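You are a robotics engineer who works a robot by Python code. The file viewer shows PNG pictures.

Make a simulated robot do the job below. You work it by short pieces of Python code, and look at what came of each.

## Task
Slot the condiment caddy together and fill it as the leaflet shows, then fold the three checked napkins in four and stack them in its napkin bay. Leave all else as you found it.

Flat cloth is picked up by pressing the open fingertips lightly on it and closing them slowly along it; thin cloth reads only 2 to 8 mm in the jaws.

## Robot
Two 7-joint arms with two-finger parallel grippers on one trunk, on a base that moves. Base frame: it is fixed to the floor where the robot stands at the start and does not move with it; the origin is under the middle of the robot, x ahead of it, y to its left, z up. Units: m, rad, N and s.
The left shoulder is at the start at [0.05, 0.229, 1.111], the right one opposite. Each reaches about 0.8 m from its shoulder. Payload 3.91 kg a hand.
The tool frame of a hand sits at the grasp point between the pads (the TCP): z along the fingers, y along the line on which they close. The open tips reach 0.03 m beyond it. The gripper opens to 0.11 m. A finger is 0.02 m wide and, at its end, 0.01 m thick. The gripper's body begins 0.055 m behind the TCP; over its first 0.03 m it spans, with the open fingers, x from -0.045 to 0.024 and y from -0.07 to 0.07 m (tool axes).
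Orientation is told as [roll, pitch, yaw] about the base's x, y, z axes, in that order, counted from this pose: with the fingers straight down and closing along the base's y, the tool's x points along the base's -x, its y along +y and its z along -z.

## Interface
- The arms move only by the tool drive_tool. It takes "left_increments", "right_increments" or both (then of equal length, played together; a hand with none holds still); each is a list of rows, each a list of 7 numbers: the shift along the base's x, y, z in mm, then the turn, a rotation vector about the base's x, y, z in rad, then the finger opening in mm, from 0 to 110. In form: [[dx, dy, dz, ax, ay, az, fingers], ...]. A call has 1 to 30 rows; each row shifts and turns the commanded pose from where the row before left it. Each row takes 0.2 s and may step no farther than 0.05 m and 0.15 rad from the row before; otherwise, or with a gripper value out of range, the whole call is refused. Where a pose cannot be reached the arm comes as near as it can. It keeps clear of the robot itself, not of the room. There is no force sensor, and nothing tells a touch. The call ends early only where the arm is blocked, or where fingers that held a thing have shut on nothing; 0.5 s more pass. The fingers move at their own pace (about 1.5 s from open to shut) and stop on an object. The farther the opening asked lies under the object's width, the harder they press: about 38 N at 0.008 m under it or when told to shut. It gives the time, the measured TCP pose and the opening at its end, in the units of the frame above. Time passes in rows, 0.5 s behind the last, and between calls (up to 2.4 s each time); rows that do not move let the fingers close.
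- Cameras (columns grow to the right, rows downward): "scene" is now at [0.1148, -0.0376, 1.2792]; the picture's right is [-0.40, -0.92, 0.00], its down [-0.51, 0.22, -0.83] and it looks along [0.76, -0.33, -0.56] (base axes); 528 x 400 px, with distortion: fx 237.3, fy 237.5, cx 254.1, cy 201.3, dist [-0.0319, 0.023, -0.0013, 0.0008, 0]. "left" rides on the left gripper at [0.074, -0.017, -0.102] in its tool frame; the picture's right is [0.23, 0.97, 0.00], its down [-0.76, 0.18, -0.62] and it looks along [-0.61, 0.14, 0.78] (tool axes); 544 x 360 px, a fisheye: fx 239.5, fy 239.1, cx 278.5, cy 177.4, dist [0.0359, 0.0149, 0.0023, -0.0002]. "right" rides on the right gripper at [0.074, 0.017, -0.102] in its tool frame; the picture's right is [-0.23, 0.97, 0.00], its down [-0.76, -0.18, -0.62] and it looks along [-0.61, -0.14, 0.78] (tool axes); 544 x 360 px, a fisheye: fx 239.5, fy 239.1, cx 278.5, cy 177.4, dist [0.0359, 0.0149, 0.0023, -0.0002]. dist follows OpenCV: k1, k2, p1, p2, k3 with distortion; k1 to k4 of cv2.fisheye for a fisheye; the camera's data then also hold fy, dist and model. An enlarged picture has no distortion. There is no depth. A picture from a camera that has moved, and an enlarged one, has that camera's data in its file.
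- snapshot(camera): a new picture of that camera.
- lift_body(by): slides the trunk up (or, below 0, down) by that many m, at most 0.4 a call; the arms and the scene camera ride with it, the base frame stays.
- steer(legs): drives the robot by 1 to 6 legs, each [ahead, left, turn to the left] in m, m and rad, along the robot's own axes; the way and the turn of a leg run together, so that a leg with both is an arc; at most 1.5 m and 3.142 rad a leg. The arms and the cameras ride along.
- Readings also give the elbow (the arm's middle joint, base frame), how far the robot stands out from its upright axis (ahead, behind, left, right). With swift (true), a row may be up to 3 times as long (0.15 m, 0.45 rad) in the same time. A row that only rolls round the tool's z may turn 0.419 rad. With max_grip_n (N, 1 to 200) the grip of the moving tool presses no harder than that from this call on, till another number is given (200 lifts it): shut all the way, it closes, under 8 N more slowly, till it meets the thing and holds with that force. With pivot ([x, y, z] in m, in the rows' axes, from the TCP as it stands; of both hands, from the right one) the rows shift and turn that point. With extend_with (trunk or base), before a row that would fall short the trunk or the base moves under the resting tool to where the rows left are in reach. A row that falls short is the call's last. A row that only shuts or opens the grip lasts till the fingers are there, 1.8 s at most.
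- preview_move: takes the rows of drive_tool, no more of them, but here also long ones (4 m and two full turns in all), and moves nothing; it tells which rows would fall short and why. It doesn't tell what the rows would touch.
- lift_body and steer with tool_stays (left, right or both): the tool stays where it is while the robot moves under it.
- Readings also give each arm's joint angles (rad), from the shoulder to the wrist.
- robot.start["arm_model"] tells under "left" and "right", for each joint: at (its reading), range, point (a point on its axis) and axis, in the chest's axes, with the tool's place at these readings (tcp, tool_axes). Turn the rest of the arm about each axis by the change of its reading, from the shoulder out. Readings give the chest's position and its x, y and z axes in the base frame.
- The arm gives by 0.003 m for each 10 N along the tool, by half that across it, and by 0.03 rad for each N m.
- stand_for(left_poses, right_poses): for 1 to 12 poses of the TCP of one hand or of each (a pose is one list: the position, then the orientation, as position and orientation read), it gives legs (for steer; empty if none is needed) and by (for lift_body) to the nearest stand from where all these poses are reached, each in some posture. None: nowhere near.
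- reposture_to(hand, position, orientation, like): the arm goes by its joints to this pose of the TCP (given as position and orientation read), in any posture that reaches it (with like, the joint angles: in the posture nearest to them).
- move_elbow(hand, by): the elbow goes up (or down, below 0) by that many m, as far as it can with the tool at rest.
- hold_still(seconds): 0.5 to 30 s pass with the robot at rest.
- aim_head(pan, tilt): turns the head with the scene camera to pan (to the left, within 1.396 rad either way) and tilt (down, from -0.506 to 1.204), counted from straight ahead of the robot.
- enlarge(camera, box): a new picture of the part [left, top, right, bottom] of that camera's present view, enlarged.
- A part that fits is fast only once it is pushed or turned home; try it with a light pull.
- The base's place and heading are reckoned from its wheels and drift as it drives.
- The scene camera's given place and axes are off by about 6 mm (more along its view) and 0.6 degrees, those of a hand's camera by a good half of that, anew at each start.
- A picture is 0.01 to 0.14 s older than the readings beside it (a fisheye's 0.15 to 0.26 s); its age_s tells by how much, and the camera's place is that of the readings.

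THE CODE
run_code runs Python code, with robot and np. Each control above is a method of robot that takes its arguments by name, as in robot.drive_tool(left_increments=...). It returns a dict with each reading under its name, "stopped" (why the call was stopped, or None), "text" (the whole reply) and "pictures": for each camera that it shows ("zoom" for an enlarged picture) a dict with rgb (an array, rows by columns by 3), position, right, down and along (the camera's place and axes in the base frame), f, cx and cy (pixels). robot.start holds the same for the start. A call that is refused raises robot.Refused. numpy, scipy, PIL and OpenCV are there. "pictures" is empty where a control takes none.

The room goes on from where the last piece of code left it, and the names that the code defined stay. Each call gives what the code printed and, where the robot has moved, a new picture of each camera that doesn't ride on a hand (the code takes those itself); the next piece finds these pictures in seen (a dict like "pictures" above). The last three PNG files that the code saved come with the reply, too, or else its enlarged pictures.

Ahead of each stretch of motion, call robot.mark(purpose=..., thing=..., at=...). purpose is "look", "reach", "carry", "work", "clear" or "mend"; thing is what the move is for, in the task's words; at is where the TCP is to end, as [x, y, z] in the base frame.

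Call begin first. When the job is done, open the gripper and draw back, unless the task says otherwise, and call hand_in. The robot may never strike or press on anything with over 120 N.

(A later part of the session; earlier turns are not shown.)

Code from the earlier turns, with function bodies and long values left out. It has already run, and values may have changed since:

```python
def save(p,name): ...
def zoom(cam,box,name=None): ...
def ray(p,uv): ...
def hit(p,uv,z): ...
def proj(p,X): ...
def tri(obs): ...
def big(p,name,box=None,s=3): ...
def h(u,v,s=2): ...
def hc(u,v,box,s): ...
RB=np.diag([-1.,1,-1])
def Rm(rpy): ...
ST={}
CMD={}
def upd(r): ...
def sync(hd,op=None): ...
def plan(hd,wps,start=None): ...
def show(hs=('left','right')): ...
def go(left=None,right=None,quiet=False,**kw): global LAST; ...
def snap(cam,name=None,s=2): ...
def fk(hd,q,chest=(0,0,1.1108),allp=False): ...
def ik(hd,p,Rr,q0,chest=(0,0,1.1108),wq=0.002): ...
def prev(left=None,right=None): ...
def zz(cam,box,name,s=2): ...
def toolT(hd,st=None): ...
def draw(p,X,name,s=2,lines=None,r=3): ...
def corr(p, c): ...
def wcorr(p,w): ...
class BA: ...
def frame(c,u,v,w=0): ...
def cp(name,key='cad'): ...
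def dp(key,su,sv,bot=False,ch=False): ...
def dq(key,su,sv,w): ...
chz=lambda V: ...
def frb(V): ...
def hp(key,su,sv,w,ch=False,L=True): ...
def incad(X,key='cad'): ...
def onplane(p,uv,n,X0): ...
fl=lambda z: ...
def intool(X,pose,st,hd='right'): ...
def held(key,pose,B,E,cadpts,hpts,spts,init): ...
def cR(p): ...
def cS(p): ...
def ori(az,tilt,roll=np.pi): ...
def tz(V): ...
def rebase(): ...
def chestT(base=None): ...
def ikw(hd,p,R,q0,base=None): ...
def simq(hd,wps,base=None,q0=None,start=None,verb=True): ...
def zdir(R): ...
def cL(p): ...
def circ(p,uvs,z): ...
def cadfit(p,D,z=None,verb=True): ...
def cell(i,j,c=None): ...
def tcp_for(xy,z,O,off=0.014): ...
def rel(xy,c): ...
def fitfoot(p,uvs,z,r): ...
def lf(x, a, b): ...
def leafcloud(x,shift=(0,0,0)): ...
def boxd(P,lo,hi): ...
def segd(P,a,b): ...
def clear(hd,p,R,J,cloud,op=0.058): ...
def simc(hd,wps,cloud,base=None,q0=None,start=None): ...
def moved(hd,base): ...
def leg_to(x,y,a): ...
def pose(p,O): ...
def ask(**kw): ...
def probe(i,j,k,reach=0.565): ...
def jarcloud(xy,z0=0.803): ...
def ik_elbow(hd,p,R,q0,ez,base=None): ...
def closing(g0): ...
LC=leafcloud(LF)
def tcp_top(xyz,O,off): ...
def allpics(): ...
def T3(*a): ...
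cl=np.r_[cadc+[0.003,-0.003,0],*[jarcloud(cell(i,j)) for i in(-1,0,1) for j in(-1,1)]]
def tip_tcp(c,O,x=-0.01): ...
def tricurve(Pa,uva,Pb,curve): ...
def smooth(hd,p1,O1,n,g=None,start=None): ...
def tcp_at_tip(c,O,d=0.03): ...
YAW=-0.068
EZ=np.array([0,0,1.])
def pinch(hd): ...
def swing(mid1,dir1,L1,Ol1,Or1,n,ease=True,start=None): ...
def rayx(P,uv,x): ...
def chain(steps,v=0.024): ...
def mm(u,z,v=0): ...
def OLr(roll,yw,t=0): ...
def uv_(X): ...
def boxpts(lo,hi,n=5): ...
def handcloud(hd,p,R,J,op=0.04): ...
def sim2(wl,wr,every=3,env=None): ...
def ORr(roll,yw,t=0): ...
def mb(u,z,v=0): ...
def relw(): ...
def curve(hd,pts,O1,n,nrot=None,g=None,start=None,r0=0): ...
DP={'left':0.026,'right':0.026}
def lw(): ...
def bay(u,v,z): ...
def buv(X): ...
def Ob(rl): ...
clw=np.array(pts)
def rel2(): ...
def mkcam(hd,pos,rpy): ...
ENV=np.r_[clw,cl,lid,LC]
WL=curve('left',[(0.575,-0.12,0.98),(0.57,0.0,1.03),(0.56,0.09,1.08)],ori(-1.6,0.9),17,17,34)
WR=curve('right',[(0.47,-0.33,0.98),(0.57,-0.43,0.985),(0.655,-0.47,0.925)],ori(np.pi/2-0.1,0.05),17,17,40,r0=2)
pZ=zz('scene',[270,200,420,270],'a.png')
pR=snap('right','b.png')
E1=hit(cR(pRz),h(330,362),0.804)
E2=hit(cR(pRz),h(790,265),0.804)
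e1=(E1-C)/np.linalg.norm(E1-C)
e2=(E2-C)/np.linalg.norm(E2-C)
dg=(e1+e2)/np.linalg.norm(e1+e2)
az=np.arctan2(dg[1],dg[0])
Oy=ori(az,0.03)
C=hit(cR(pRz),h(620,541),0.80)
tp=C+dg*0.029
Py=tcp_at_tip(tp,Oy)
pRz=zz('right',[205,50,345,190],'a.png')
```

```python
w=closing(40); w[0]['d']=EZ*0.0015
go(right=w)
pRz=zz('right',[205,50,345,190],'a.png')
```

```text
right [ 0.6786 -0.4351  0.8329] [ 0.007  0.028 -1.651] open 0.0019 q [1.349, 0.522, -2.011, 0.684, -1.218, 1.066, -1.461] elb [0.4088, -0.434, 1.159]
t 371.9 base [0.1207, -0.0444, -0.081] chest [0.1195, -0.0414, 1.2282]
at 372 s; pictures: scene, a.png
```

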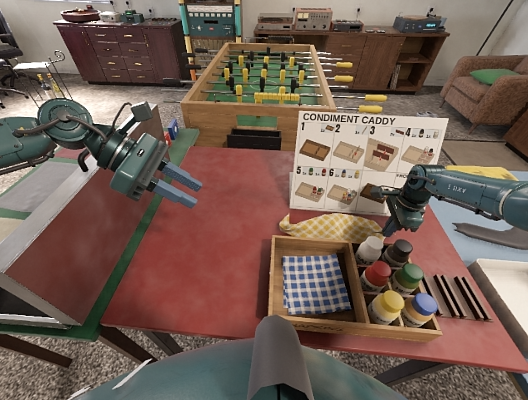

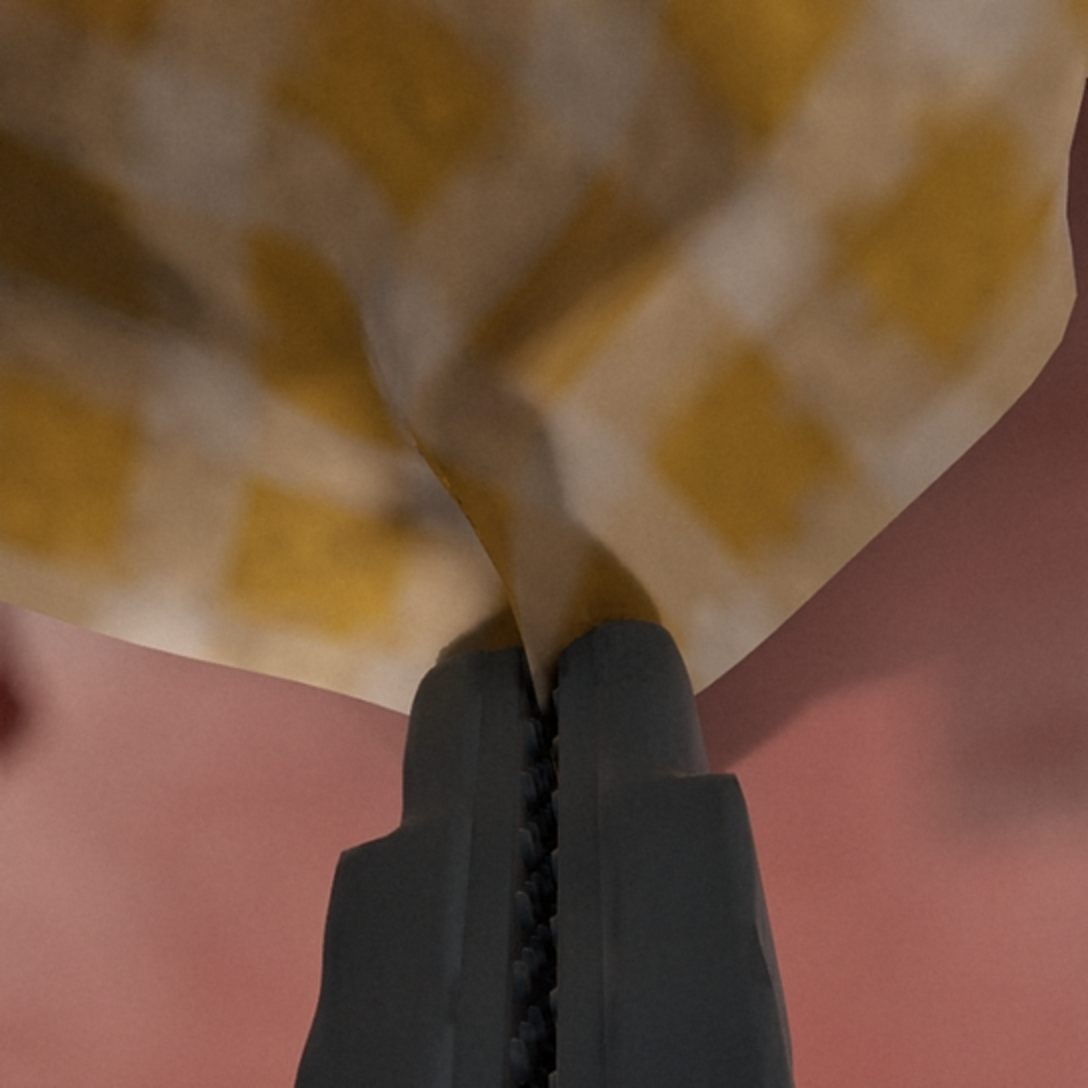

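```python
DP['right']=0.026
WR=[dict(d=EZ*0.008,n=1)]
s0=[CMD['right'][0]+EZ*0.008,CMD['right'][1],0]
WR+=curve('right',[(0.68,-0.405,0.95),(0.675,-0.30,1.14),(0.66,-0.17,1.26),(0.63,-0.04,1.29)],ori(np.pi/2+YAW,0.1),24,start=s0)
print(max(np.linalg.norm(r[:3]) for r in plan('right',WR)[0]))
sim2([dict(n=1)],WR,4,ENV)
print(robot.preview_move(right_increments=plan('right',WR)[0])['text'])
```

```text
35.76026983995502
4 L [0.56 0.09 1.08] [ 1.3  1.2 -1.4  1.9 -1.   1.  -1. ] R [ 0.679 -0.423  0.89 ] [ 1.5  0.6 -2.   0.9 -1.2  1.1 -1.4] err 0.0 hh 0.386 fing Lenv 0.083 wrist Renv 0.011 body
8 L [0.56 0.09 1.08] [ 1.3  1.2 -1.4  1.9 -1.   1.  -1. ] R [ 0.68  -0.39   0.989] [ 1.7  0.6 -2.   1.1 -1.2  1.3 -1.2] err 0.0 hh 0.354 fing Lenv 0.083 wrist Renv 0.062 body
12 L [0.56 0.09 1.08] [ 1.3  1.2 -1.4  1.9 -1.   1.  -1. ] R [ 0.677 -0.325  1.105] [ 1.9  0.6 -2.   1.2 -1.2  1.5 -1.1] err 0.0 hh 0.322 fing Lenv 0.083 wrist Renv 0.104 fing
16 L [0.56 0.09 1.08] [ 1.3  1.2 -1.4  1.9 -1.   1.  -1. ] R [ 0.669 -0.237  1.213] [ 2.1  0.4 -1.9  1.1 -1.1  1.6 -0.9] err 0.0 hh 0.254 cam Lenv 0.083 wrist Renv 0.204 fing
20 L [0.56 0.09 1.08] [ 1.3  1.2 -1.4  1.9 -1.   1.  -1. ] R [ 0.654 -0.139  1.271] [ 2.1  0.1 -1.8  0.9 -1.   1.7 -0.8] err 0.0 hh 0.205 cam Lenv 0.083 wrist Renv 0.276 fing
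24 L [0.56 0.09 1.08] [ 1.3  1.2 -1.4  1.9 -1.   1.  -1. ] R [ 0.634 -0.055  1.289] [ 2.1 -0.  -1.8  0.8 -0.9  1.7 -0.7] err 0.0 hh 0.140 cam Lenv 0.083 wrist Renv 0.320 fing
25 L [0.56 0.09 1.08] [ 1.3  1.2 -1.4  1.9 -1.   1.  -1. ] R [ 0.63 -0.04  1.29] [ 2.2 -0.1 -1.8  0.8 -0.9  1.7 -0.7] err 0.0 hh 0.125 cam Lenv 0.083 wrist Renv 0.348 upper
every row is in reach
at 372 s; pictures: scene
```

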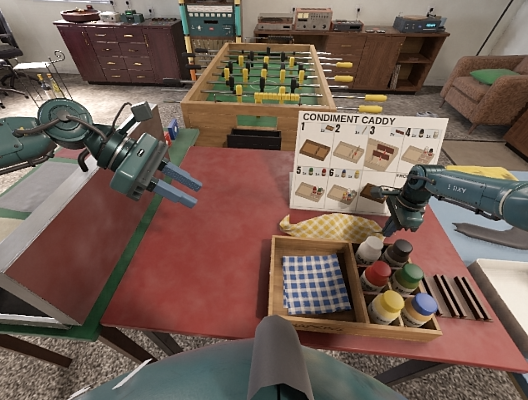

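```python
robot.mark(purpose='carry',thing='yellow checked napkin',at=[0.63,-0.04,1.29])
go(right=WR)
pS=snap('scene','a.png'); pL=snap('left','b.png')
```

```text
right [ 0.6307 -0.0419  1.2896] [ 0.007  0.105 -1.639] open 0.0019 q [2.152, -0.063, -1.766, 0.796, -0.932, 1.731, -0.696] elb [0.4142, -0.256, 1.395]
t 377.8 base [0.1207, -0.0444, -0.081] chest [0.1202, -0.0414, 1.2292]
at 378 s; pictures: scene, a.png, b.png
```

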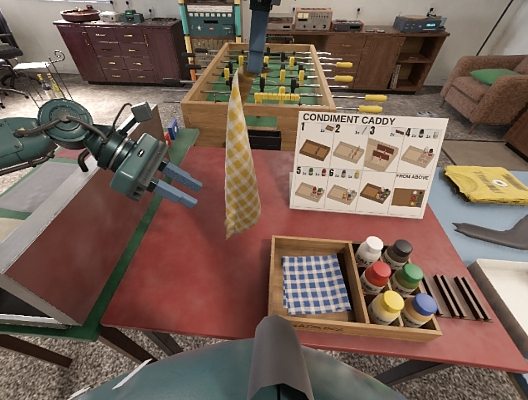

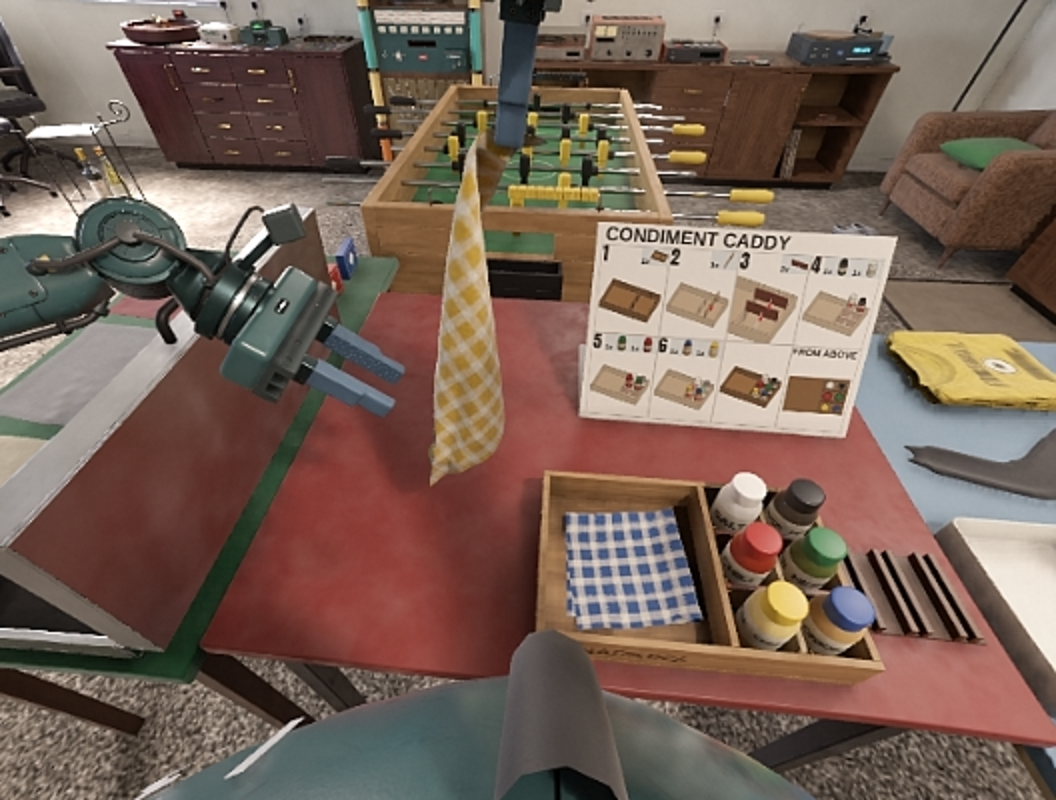

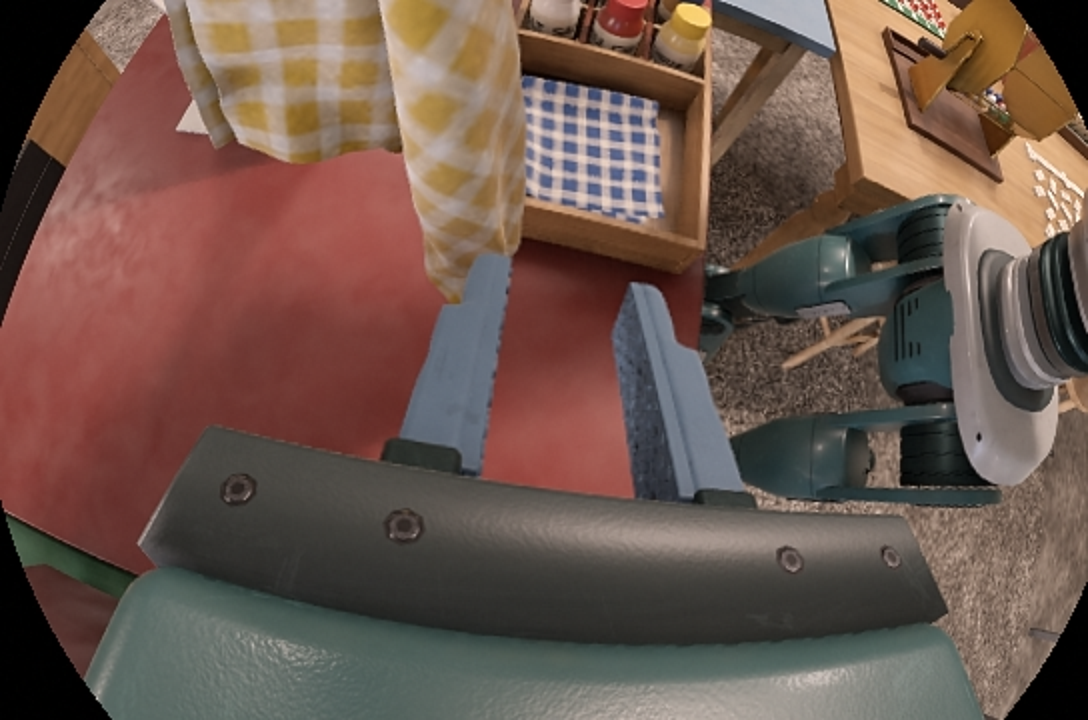

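```python
upd(robot.hold_still(seconds=3))
pZ=zz('scene',[170,130,310,260],'a.png'); pL=snap('left','b.png'); pR=snap('right','c.png')
```

```text
at 384 s; pictures: scene, a.png, b.png, c.png
```

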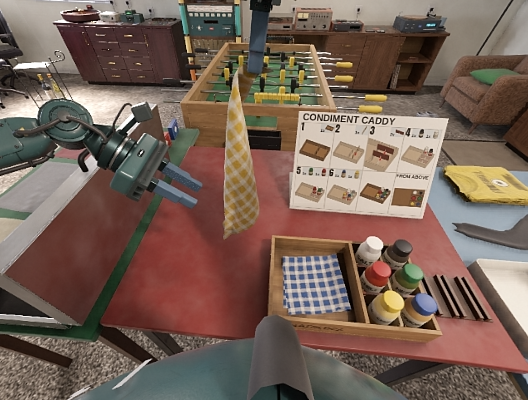

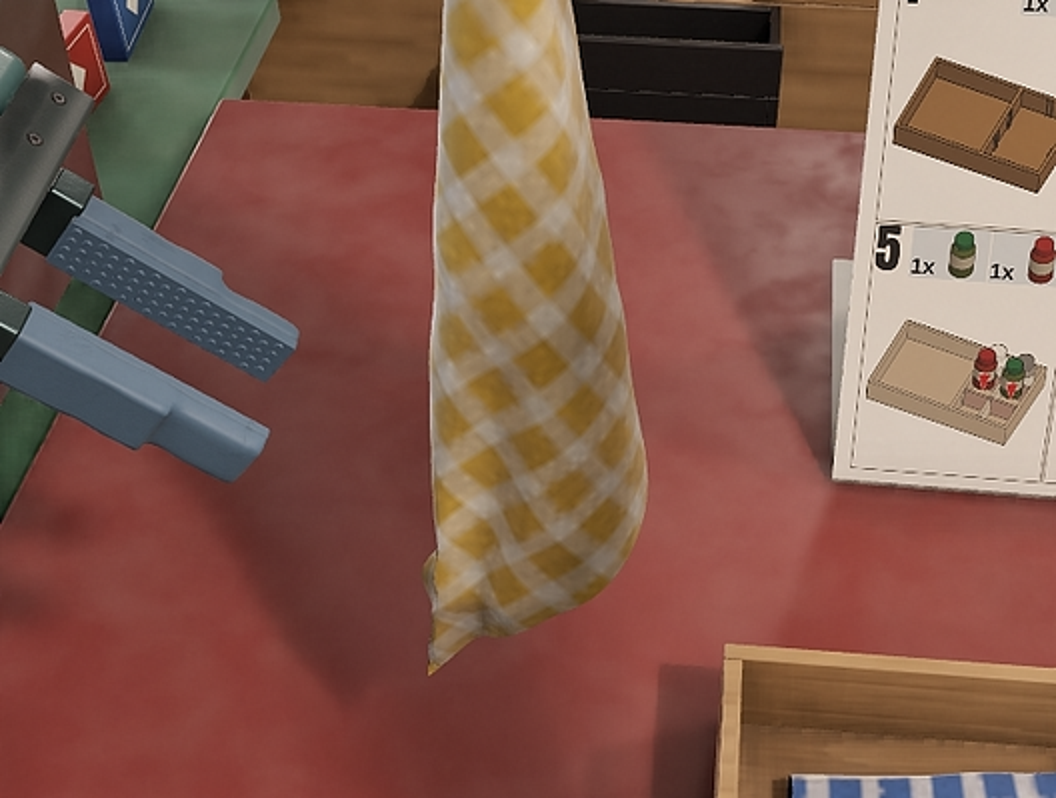

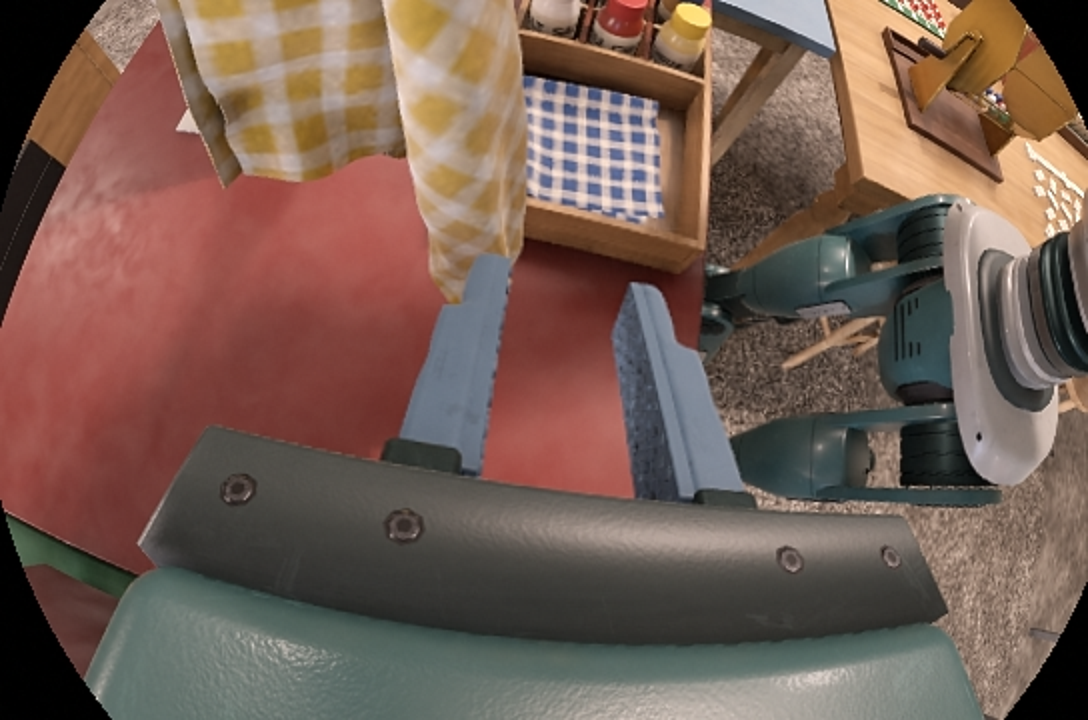

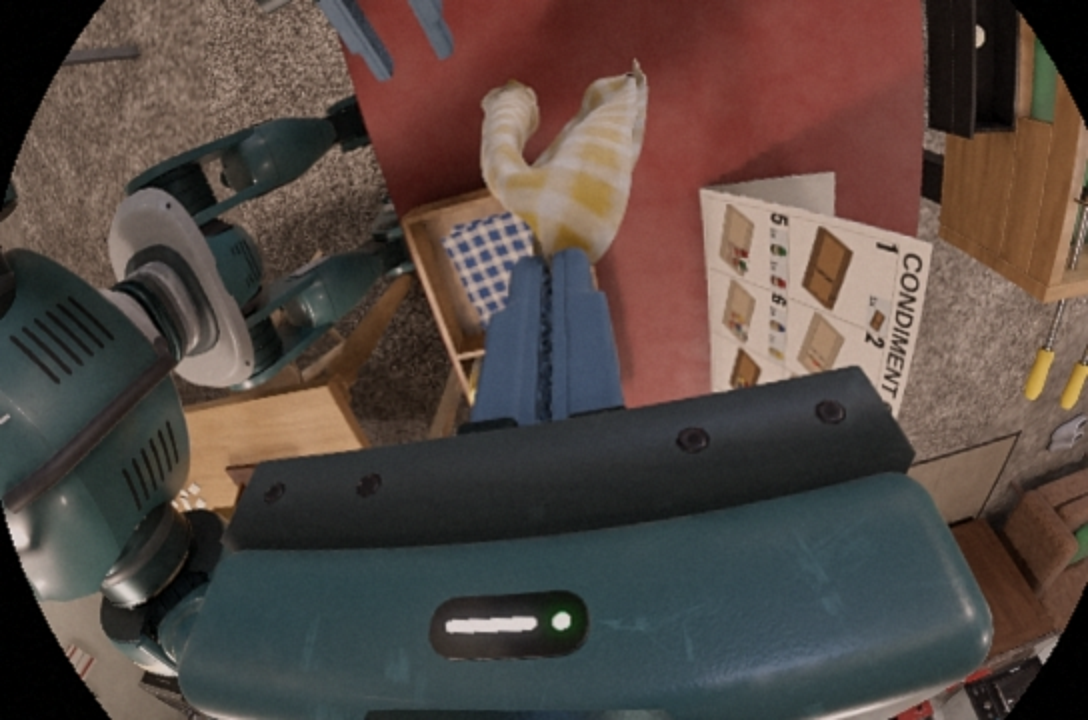

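```python
print(T3((cL(pL),(225,188)),(cR(pR),(637,60))))
print(T3((cL(pL),(455,303)),(cS(pZ),(430,672)),(cR(pR),(512,82))))
print(T3((cL(pL),(455,303)),(cS(pZ),(430,672))))
print(pinch('right'))
pLz=zz('left',[60,0,220,130],'a.png'); pRz=zz('right',[225,15,345,135],'b.png'); pZ0=zz('scene',[200,40,290,130],'c.png')
```

```text
(array([0.706 , 0.0209, 1.0194]), [0.002, 0.002])
(array([0.5973, 0.0284, 0.8842]), [0.0153, 0.0121, 0.0038])
(array([0.5993, 0.0261, 0.8804]), [0.0136, 0.0136])
[ 0.6302 -0.0374  1.2641]
at 384 s; pictures: a.png, b.png, c.png
```

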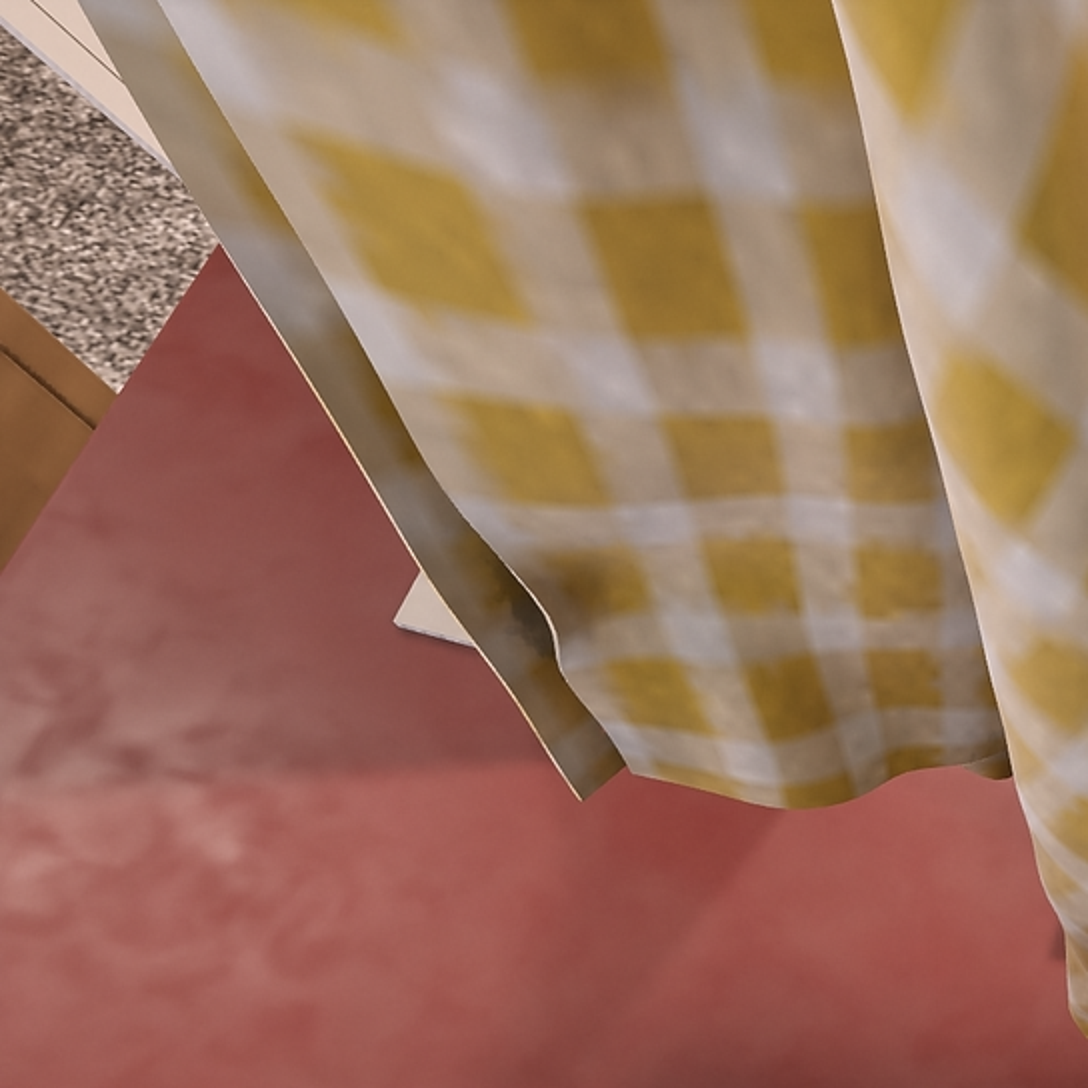

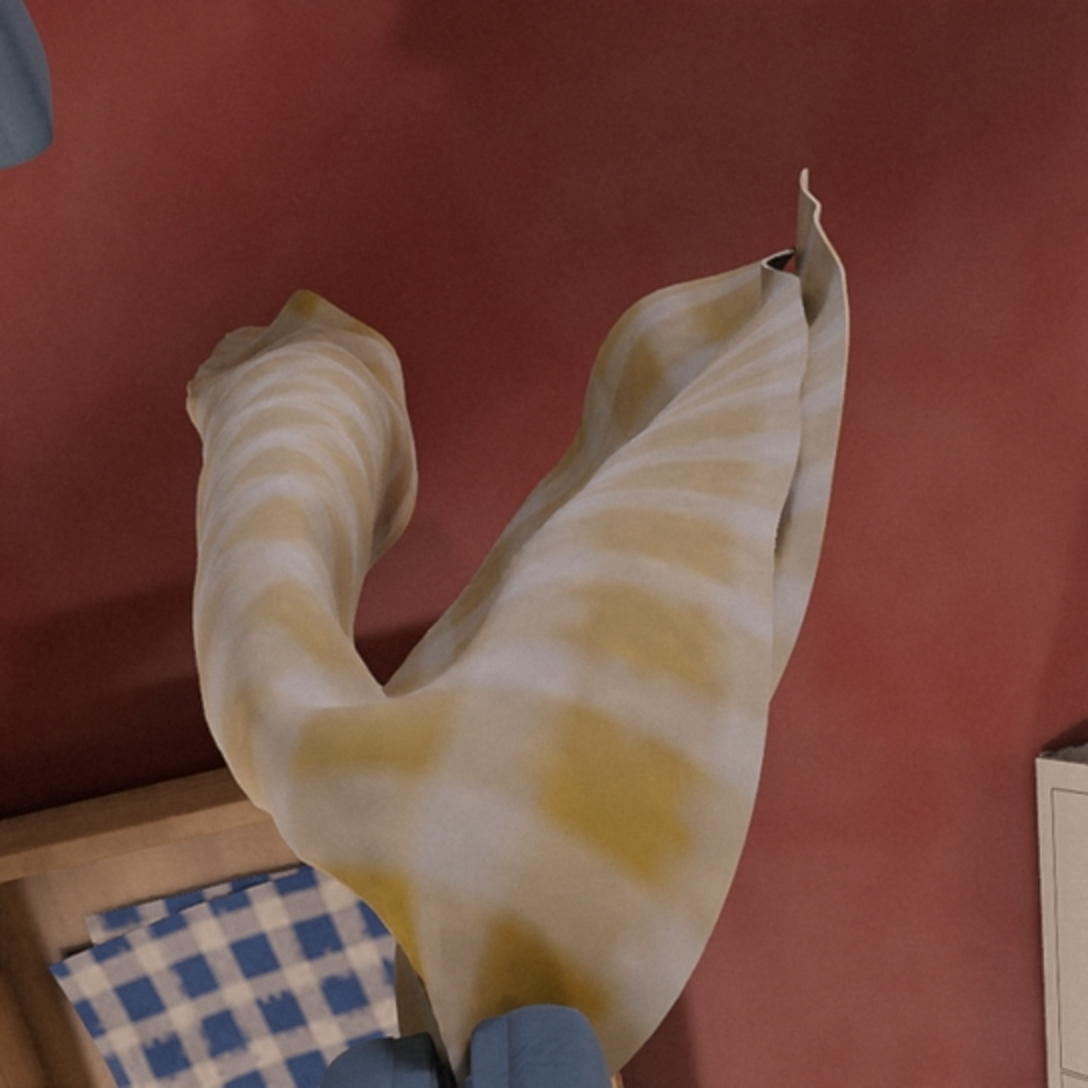

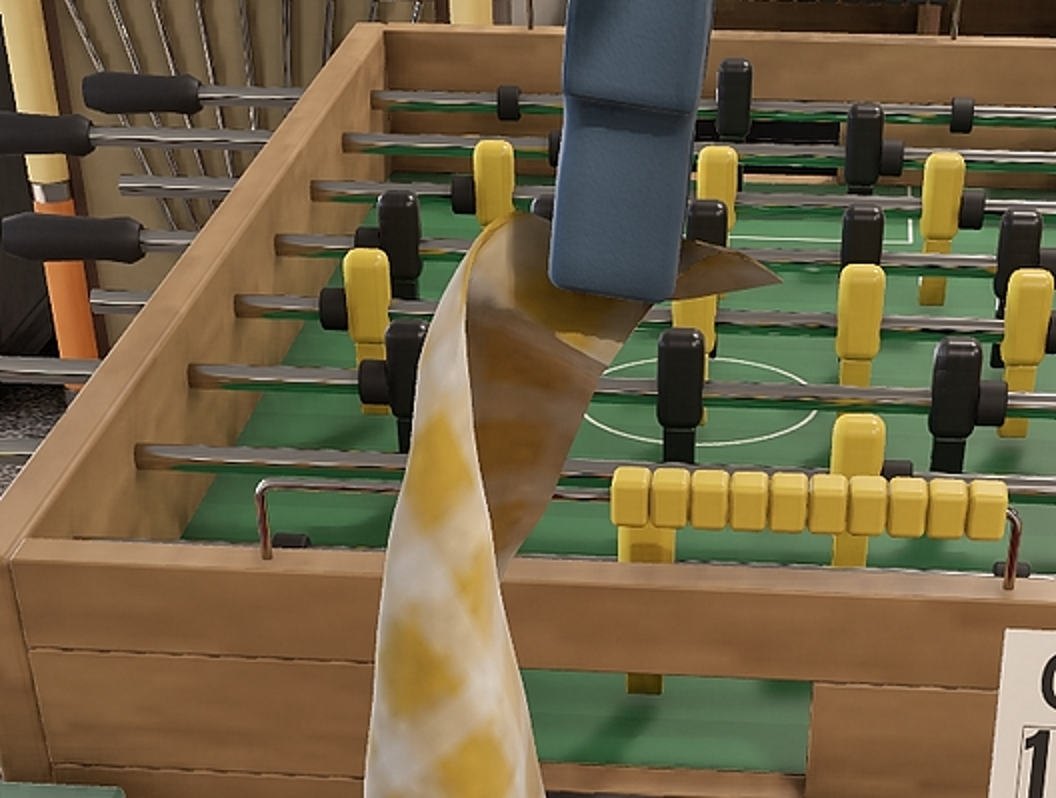

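```python
pLz=zz('left',[70,20,160,110],'a.png'); pRz=zz('right',[290,22,340,92],'b.png'); print(pRz['rgb'].shape)
```

```text
(544, 544, 3)
at 384 s; pictures: a.png, b.png
```

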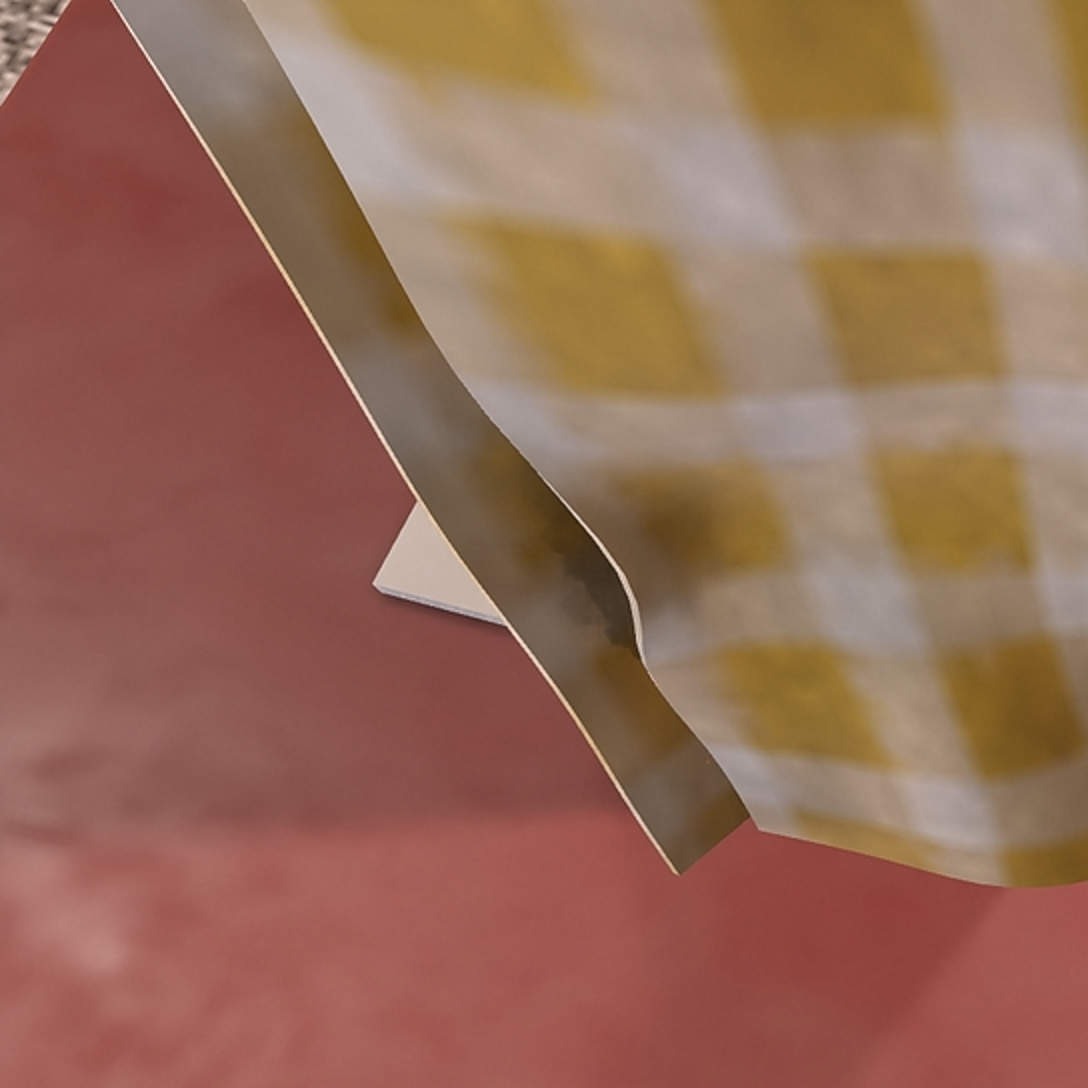

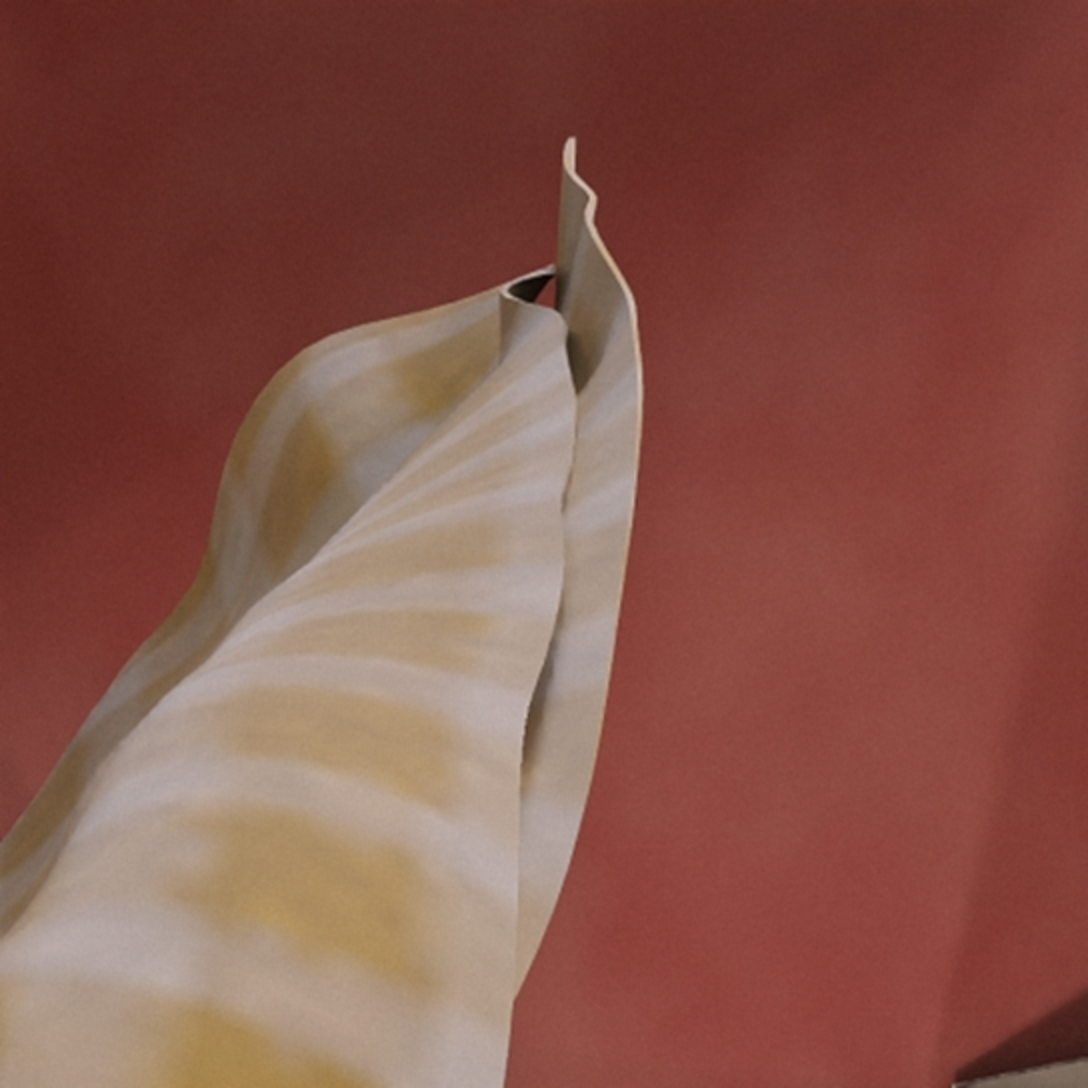

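```python
A_=cL(pLz); B_=cR(pRz)
print('outer tip',T3((A_,(680,875)),(B_,(573,138))))
print('inner tip',T3((A_,(758,830)),(B_,(553,268))))
oc=[(573,138),(568,165),(592,195),(590,222),(632,295),(642,380),(632,530),(600,740),(570,860)]
ic=[(553,268),(505,290),(560,312),(576,400),(563,520),(558,610),(525,720),(518,900)]
for q in [(570,715),(510,625),(420,500),(310,320),(200,135)]: print('o',q,tricurve(A_,q,B_,oc))
for q in [(700,740),(645,670),(625,580),(540,475),(440,345),(340,170)]: print('i',q,tricurve(A_,q,B_,ic))
print('low',tricurve(A_,(750,820),B_,[(573,138),(560,200),(556,300)]))
print(np.array(A_['position']),np.array(B_['position']))
```

```text
outer tip (array([0.7048, 0.0227, 1.0206]), [0.0014, 0.0014])
inner tip (array([0.7012, 0.0117, 1.0159]), [0.0018, 0.0018])
o (570, 715) (array([0.7006, 0.022 , 1.0475]), [0.0005, 0.0005], array([573., 138.]))
o (510, 625) (array([0.6987, 0.0216, 1.0594]), [0.0, 0.0], array([573., 138.]))
o (420, 500) (array([0.6965, 0.021 , 1.0732]), [0.0, 0.0], array([571.5417, 145.875 ]))
o (310, 320) (array([0.695 , 0.018 , 1.0871]), [0.0, 0.0], array([582. , 182.5]))
o (200, 135) (array([0.6937, 0.0154, 1.0986]), [0.0, 0.0], array([590.3333, 217.5   ]))
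i (700, 740) (array([0.6988, 0.0118, 1.0327]), [0.0013, 0.0013], array([553., 268.]))
i (645, 670) (array([0.6974, 0.0121, 1.0443]), [0.0013, 0.0013], array([553., 268.]))
i (625, 580) (array([0.6936, 0.0114, 1.056 ]), [0.0, 0.0], array([539.    , 274.4167]))
i (540, 475) (array([0.6929, 0.0118, 1.0685]), [0.0, 0.0], array([547.  , 270.75]))
i (440, 345) (array([0.6918, 0.0122, 1.0814]), [0.0, 0.0], array([551.    , 268.9167]))
i (340, 170) (array([0.6879, 0.0124, 1.0958]), [0.0, 0.0], array([529., 279.]))
low (array([0.7009, 0.0142, 1.0201]), [0.0001, 0.0001], array([559., 225.]))
[0.5771 0.1164 1.1932] [0.6527 0.0212 1.4001]
at 384 s; pictures: none, as the robot has not moved
```

```python
show()
ra=ray(B_,h(573,138))[0]; rb=ray(B_,h(556,300))[0]; nrm=np.cross(ra,rb); nrm/=np.linalg.norm(nrm); nrm*=np.sign(nrm[0]); print(nrm)
Ct=np.array([0.7048,0.0227,1.0206])
hd_=np.cross(nrm,EZ); hd_/=np.linalg.norm(hd_); azf=np.arctan2(hd_[1],hd_[0]); print('az',azf)
def xdir(O): return O.apply(RB[:,0])
for az_,t_ in [(azf,1.15),(azf,1.3)]:
    Og=ori(az_,t_); Pg=Ct+0.011*xdir(Og)-0.010*zdir(Og); Ps=Pg-0.05*zdir(Og)
    print(xdir(Og).round(2),zdir(Og).round(2),Pg,Ps)
    WL=curve('left',[(0.63,0.10,1.07),Ps],Og,8,g=18)+[dict(p=Pg,n=3)]
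    sim2(WL,[dict(n=1)],4,ENV)
```

```text
left [0.5601 0.0904 1.0801] [-0.003  0.897  1.546] open 0.0335 q [1.332, 1.164, -1.382, 1.929, -0.962, 0.969, -0.986] elb [0.347, 0.4479, 1.1991]
right [ 0.6308 -0.0422  1.2898] [ 0.007  0.105 -1.639] open 0.0019 q [2.152, -0.063, -1.766, 0.794, -0.932, 1.733, -0.696] elb [0.4142, -0.256, 1.395]
t 383.5 base [0.1207, -0.0444, -0.081] chest [0.1202, -0.0416, 1.2292]
[ 0.9415 -0.3123  0.1266]
az -1.8910393667219347
[-0.13 -0.39  0.91] [-0.29 -0.87 -0.41] [0.7063 0.0271 1.0347] [0.7206 0.0704 1.0551]
4 L [0.642 0.099 1.068] [ 1.3  0.9 -1.3  1.4 -0.8  1.3 -1.4] R [ 0.63 -0.04  1.29] [ 2.2 -0.1 -1.8  0.8 -0.9  1.7 -0.7] err 0.0 hh 0.131 cam Lenv 0.026 fore Renv 0.348 upper
8 L [0.721 0.07  1.055] [ 1.3  0.4 -1.3  0.6 -0.7  1.6 -1.7] R [ 0.63 -0.04  1.29] [ 2.2 -0.1 -1.8  0.8 -0.9  1.7 -0.7] err 0.0 hh 0.160 cam Lenv 0.014 fore Renv 0.348 upper
11 L [0.706 0.027 1.035] [ 1.3  0.4 -1.3  0.7 -0.7  1.5 -1.7] R [ 0.63 -0.04  1.29] [ 2.2 -0.1 -1.8  0.8 -0.9  1.7 -0.7] err 0.0 hh 0.145 cam Lenv 0.033 fore Renv 0.348 upper
[-0.08 -0.25  0.96] [-0.3  -0.91 -0.27] [0.7069 0.0291 1.0339] [0.7221 0.0748 1.0472]
4 L [0.643 0.099 1.068] [ 1.2  0.9 -1.3  1.4 -0.7  1.3 -1.4] R [ 0.63 -0.04  1.29] [ 2.2 -0.1 -1.8  0.8 -0.9  1.7 -0.7] err 0.0 hh 0.133 cam Lenv 0.013 fore Renv 0.348 upper
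8 L [0.722 0.075 1.047] [ 1.3  0.3 -1.3  0.3 -0.6  1.8 -1.8] R [ 0.63 -0.04  1.29] [ 2.2 -0.1 -1.8  0.8 -0.9  1.7 -0.7] err 0.0 hh 0.175 cam Lenv -0.004 fore Renv 0.348 upper
11 L [0.707 0.029 1.034] [ 1.2  0.4 -1.3  0.6 -0.6  1.6 -1.7] R [ 0.63 -0.04  1.29] [ 2.2 -0.1 -1.8  0.8 -0.9  1.7 -0.7] err 0.0 hh 0.168 cam Lenv 0.010 wrist Renv 0.348 upper
at 384 s; pictures: none, as the robot has not moved
```

```python
for az_,t_ in [(-1.7,1.05),(-1.6,1.05),(-1.7,0.95),(-1.5,1.0)]:
    Og=ori(az_,t_); Pg=Ct+0.011*xdir(Og)-0.010*zdir(Og); Ps=Pg-0.04*zdir(Og)
    print(az_,t_,xdir(Og).round(2),zdir(Og).round(2),Pg,Ps)
    WL=curve('left',[(0.64,0.08,1.075),Ps],Og,8,g=18)+[dict(p=Pg,n=3)]
    sim2(WL,[dict(n=1)],4,ENV)
```

```text
-1.7 1.05 [-0.06 -0.49  0.87] [-0.11 -0.86 -0.5 ] [0.7052 0.0259 1.0351] [0.7097 0.0603 1.055 ]
4 L [0.637 0.08  1.075] [ 1.3  0.9 -1.3  1.5 -0.8  1.1 -1.2] R [ 0.63 -0.04  1.29] [ 2.2 -0.1 -1.8  0.8 -0.9  1.7 -0.7] err 0.0 hh 0.125 cam Lenv 0.049 fore Renv 0.348 upper
8 L [0.71  0.06  1.055] [ 1.3  0.7 -1.3  1.  -0.8  1.3 -1.4] R [ 0.63 -0.04  1.29] [ 2.2 -0.1 -1.8  0.8 -0.9  1.7 -0.7] err 0.0 hh 0.130 cam Lenv 0.025 fore Renv 0.348 upper
11 L [0.705 0.026 1.035] [ 1.3  0.6 -1.3  1.1 -0.8  1.2 -1.4] R [ 0.63 -0.04  1.29] [ 2.2 -0.1 -1.8  0.8 -0.9  1.7 -0.7] err 0.0 hh 0.128 cam Lenv 0.027 fore Renv 0.348 upper
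-1.6 1.05 [-0.01 -0.5   0.87] [-0.03 -0.87 -0.5 ] [0.7049 0.0259 1.0351] [0.7059 0.0606 1.055 ]
4 L [0.636 0.081 1.075] [ 1.3  1.  -1.3  1.6 -0.9  1.1 -1.2] R [ 0.63 -0.04  1.29] [ 2.2 -0.1 -1.8  0.8 -0.9  1.7 -0.7] err 0.0 hh 0.126 cam Lenv 0.051 fore Renv 0.348 upper
8 L [0.706 0.061 1.055] [ 1.3  0.7 -1.3  1.2 -0.8  1.1 -1.3] R [ 0.63 -0.04  1.29] [ 2.2 -0.1 -1.8  0.8 -0.9  1.7 -0.7] err 0.0 hh 0.130 cam Lenv 0.023 fore Renv 0.348 upper
11 L [0.705 0.026 1.035] [ 1.2  0.7 -1.3  1.2 -0.8  1.1 -1.3] R [ 0.63 -0.04  1.29] [ 2.2 -0.1 -1.8  0.8 -0.9  1.7 -0.7] err 0.0 hh 0.127 cam Lenv 0.025 fore Renv 0.348 upper
-1.7 0.95 [-0.07 -0.58  0.81] [-0.1  -0.81 -0.58] [0.705  0.0244 1.0354] [0.7092 0.0567 1.0586]
4 L [0.637 0.081 1.075] [ 1.3  0.9 -1.4  1.5 -0.9  1.1 -1.2] R [ 0.63 -0.04  1.29] [ 2.2 -0.1 -1.8  0.8 -0.9  1.7 -0.7] err 0.0 hh 0.122 cam Lenv 0.057 fore Renv 0.348 upper
8 L [0.709 0.057 1.059] [ 1.3  0.6 -1.3  1.1 -0.8  1.3 -1.4] R [ 0.63 -0.04  1.29] [ 2.2 -0.1 -1.8  0.8 -0.9  1.7 -0.7] err 0.0 hh 0.120 cam Lenv 0.042 fore Renv 0.348 upper
11 L [0.705 0.024 1.035] [ 1.3  0.6 -1.4  1.1 -0.9  1.2 -1.4] R [ 0.63 -0.04  1.29] [ 2.2 -0.1 -1.8  0.8 -0.9  1.7 -0.7] err 0.0 hh 0.116 cam Lenv 0.043 fore Renv 0.348 upper
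-1.5 1.0 [ 0.04 -0.54  0.84] [ 0.06 -0.84 -0.54] [0.7046 0.0252 1.0353] [0.7022 0.0587 1.0569]
4 L [0.634 0.081 1.076] [ 1.3  1.  -1.4  1.6 -0.9  1.  -1.1] R [ 0.63 -0.04  1.29] [ 2.2 -0.1 -1.8  0.8 -0.9  1.7 -0.7] err 0.0 hh 0.125 cam Lenv 0.058 fore Renv 0.348 upper
8 L [0.702 0.059 1.057] [ 1.3  0.8 -1.3  1.3 -0.9  1.  -1.2] R [ 0.63 -0.04  1.29] [ 2.2 -0.1 -1.8  0.8 -0.9  1.7 -0.7] err 0.0 hh 0.125 cam Lenv 0.034 fore Renv 0.348 upper
11 L [0.705 0.025 1.035] [ 1.3  0.7 -1.4  1.3 -0.9  1.  -1.2] R [ 0.63 -0.04  1.29] [ 2.2 -0.1 -1.8  0.8 -0.9  1.7 -0.7] err 0.0 hh 0.120 cam Lenv 0.035 fore Renv 0.348 upper
at 384 s; pictures: none, as the robot has not moved
```

```python
Og=ori(-1.72,0.98); Pg=Ct+0.012*xdir(Og)-0.013*zdir(Og); Ps=Pg-0.032*zdir(Og)
WL=curve('left',[(0.64,0.088,1.075),Ps],Og,7,g=18)
robot.mark(purpose='reach',thing='yellow checked napkin',at=[float(x) for x in Pg])
go(WL)
pLz=zz('left',[225,60,345,180],'a.png'); pRz=zz('right',[280,0,360,90],'b.png')
```

```text
left [0.7097 0.054  1.0558] [0.002 0.981 1.426] open 0.0185 q [1.318, 0.623, -1.307, 1.037, -0.845, 1.302, -1.395] elb [0.456, 0.3271, 1.168]
t 385.5 base [0.1207, -0.0444, -0.081] chest [0.1201, -0.0415, 1.2292]
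at 386 s; pictures: scene, a.png, b.png
```

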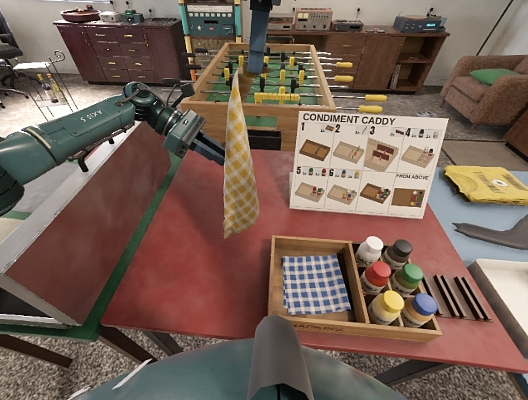

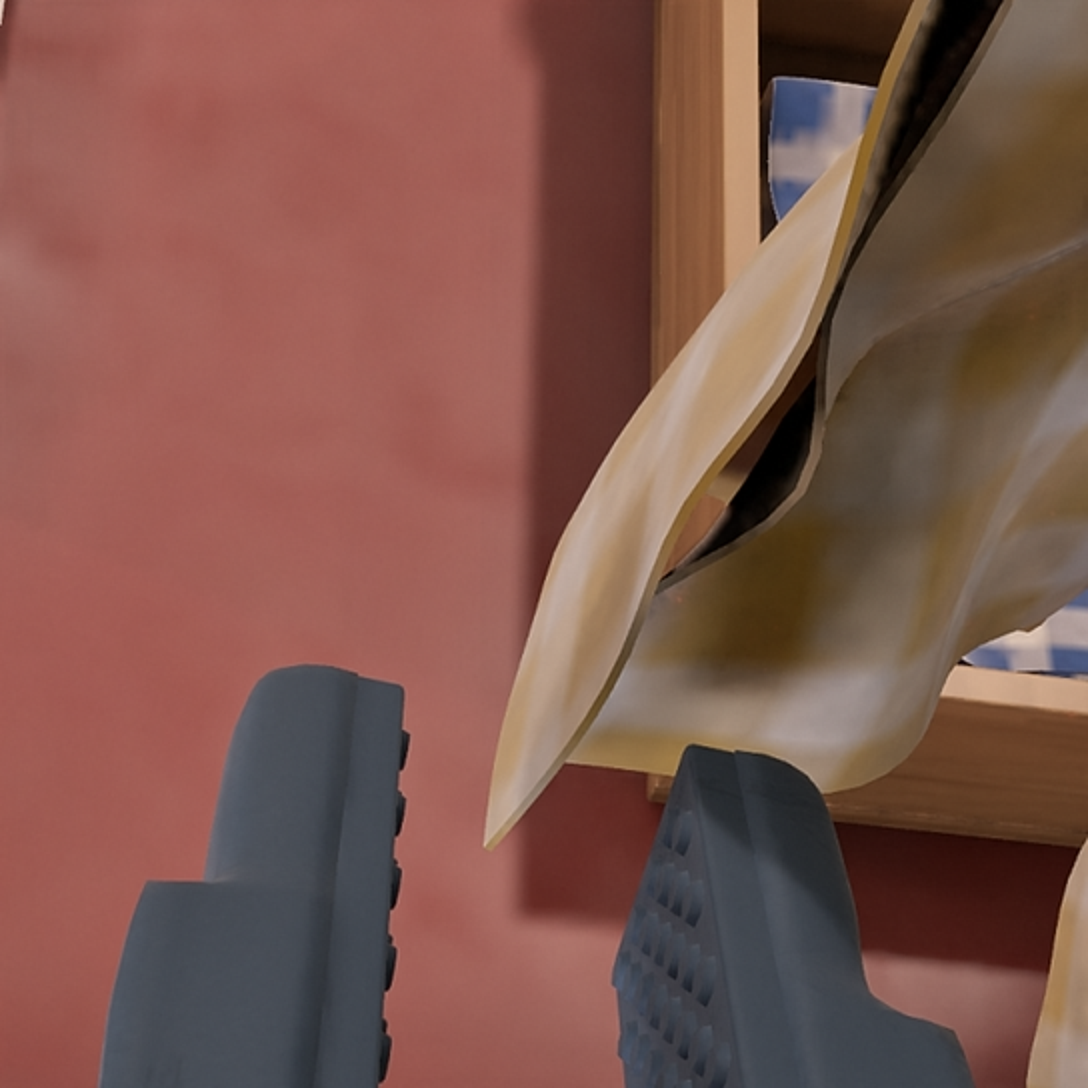

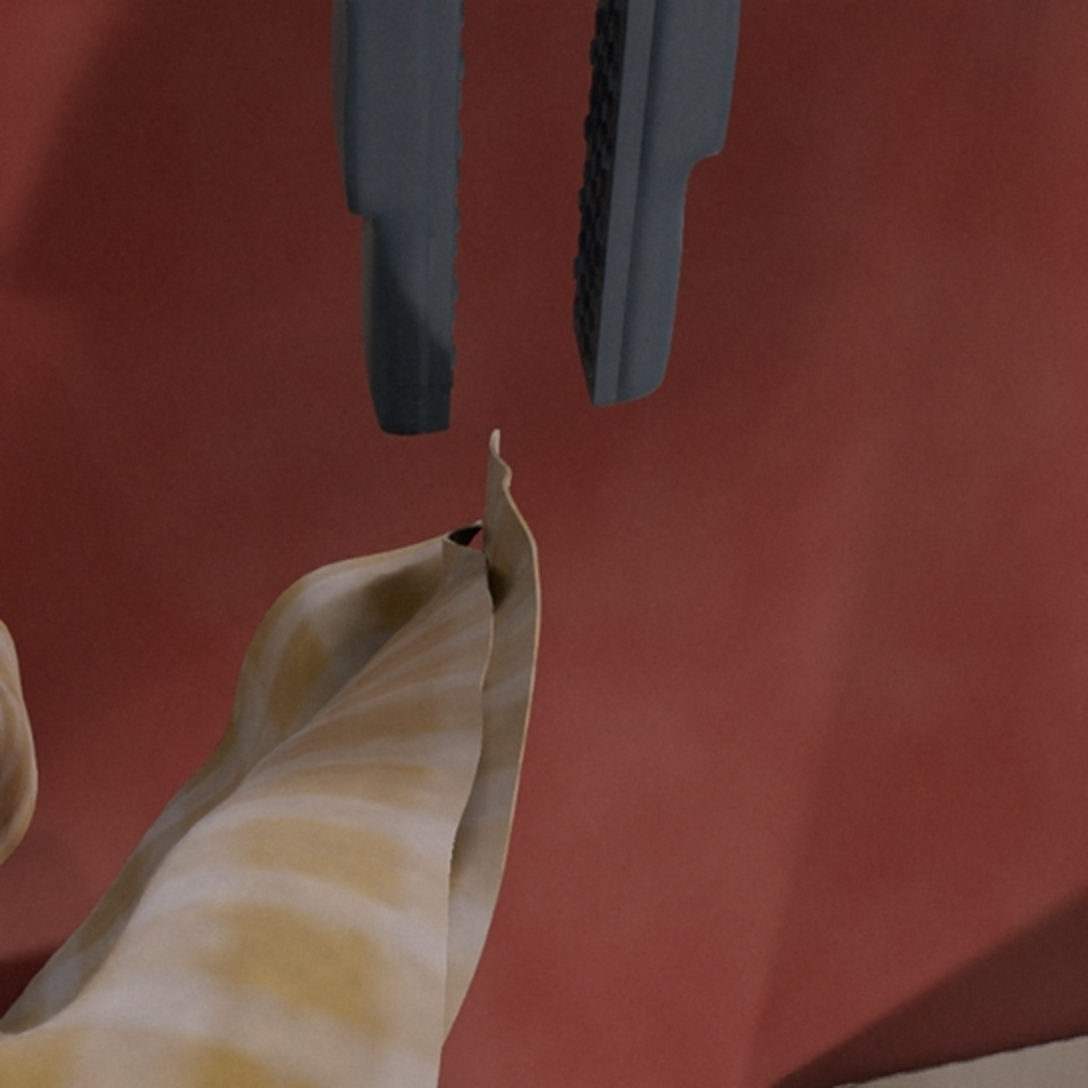

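```python
X1,e=T3((A_,(680,875)),(cL(pLz),(488,850))); print(X1,e)
print(T3((cL(pLz),(488,850)),(cR(pRz),(497,430))))
def tool(hd,X): 
    R=Rm(ST[hd+'_orientation']); return ((np.array(X)-np.array(ST[hd+'_position']))@(R.as_matrix()@RB)).round(4)
print(tool('left',X1))
print('fingertips',tool('left',T3((cL(pLz),(690,745)),(cR(pRz),(447,430)))[0]),tool('left',T3((cL(pLz),(402,686)),(cR(pRz),(597,405)))[0]), tool('left',T3((cL(pLz),(488,850)),(cR(pRz),(497,430)))[0]))
```

```text
[0.7037 0.0246 1.0237] [0.0007, 0.0007]
(array([0.7042, 0.0218, 1.0212]), [0.0015, 0.0015])
[-0.01    0.0016  0.0427]
fingertips [0.0095 0.011  0.0323] [ 0.0094 -0.01    0.0327] [-0.0106  0.0007  0.0464]
at 386 s; pictures: none, as the robot has not moved
```

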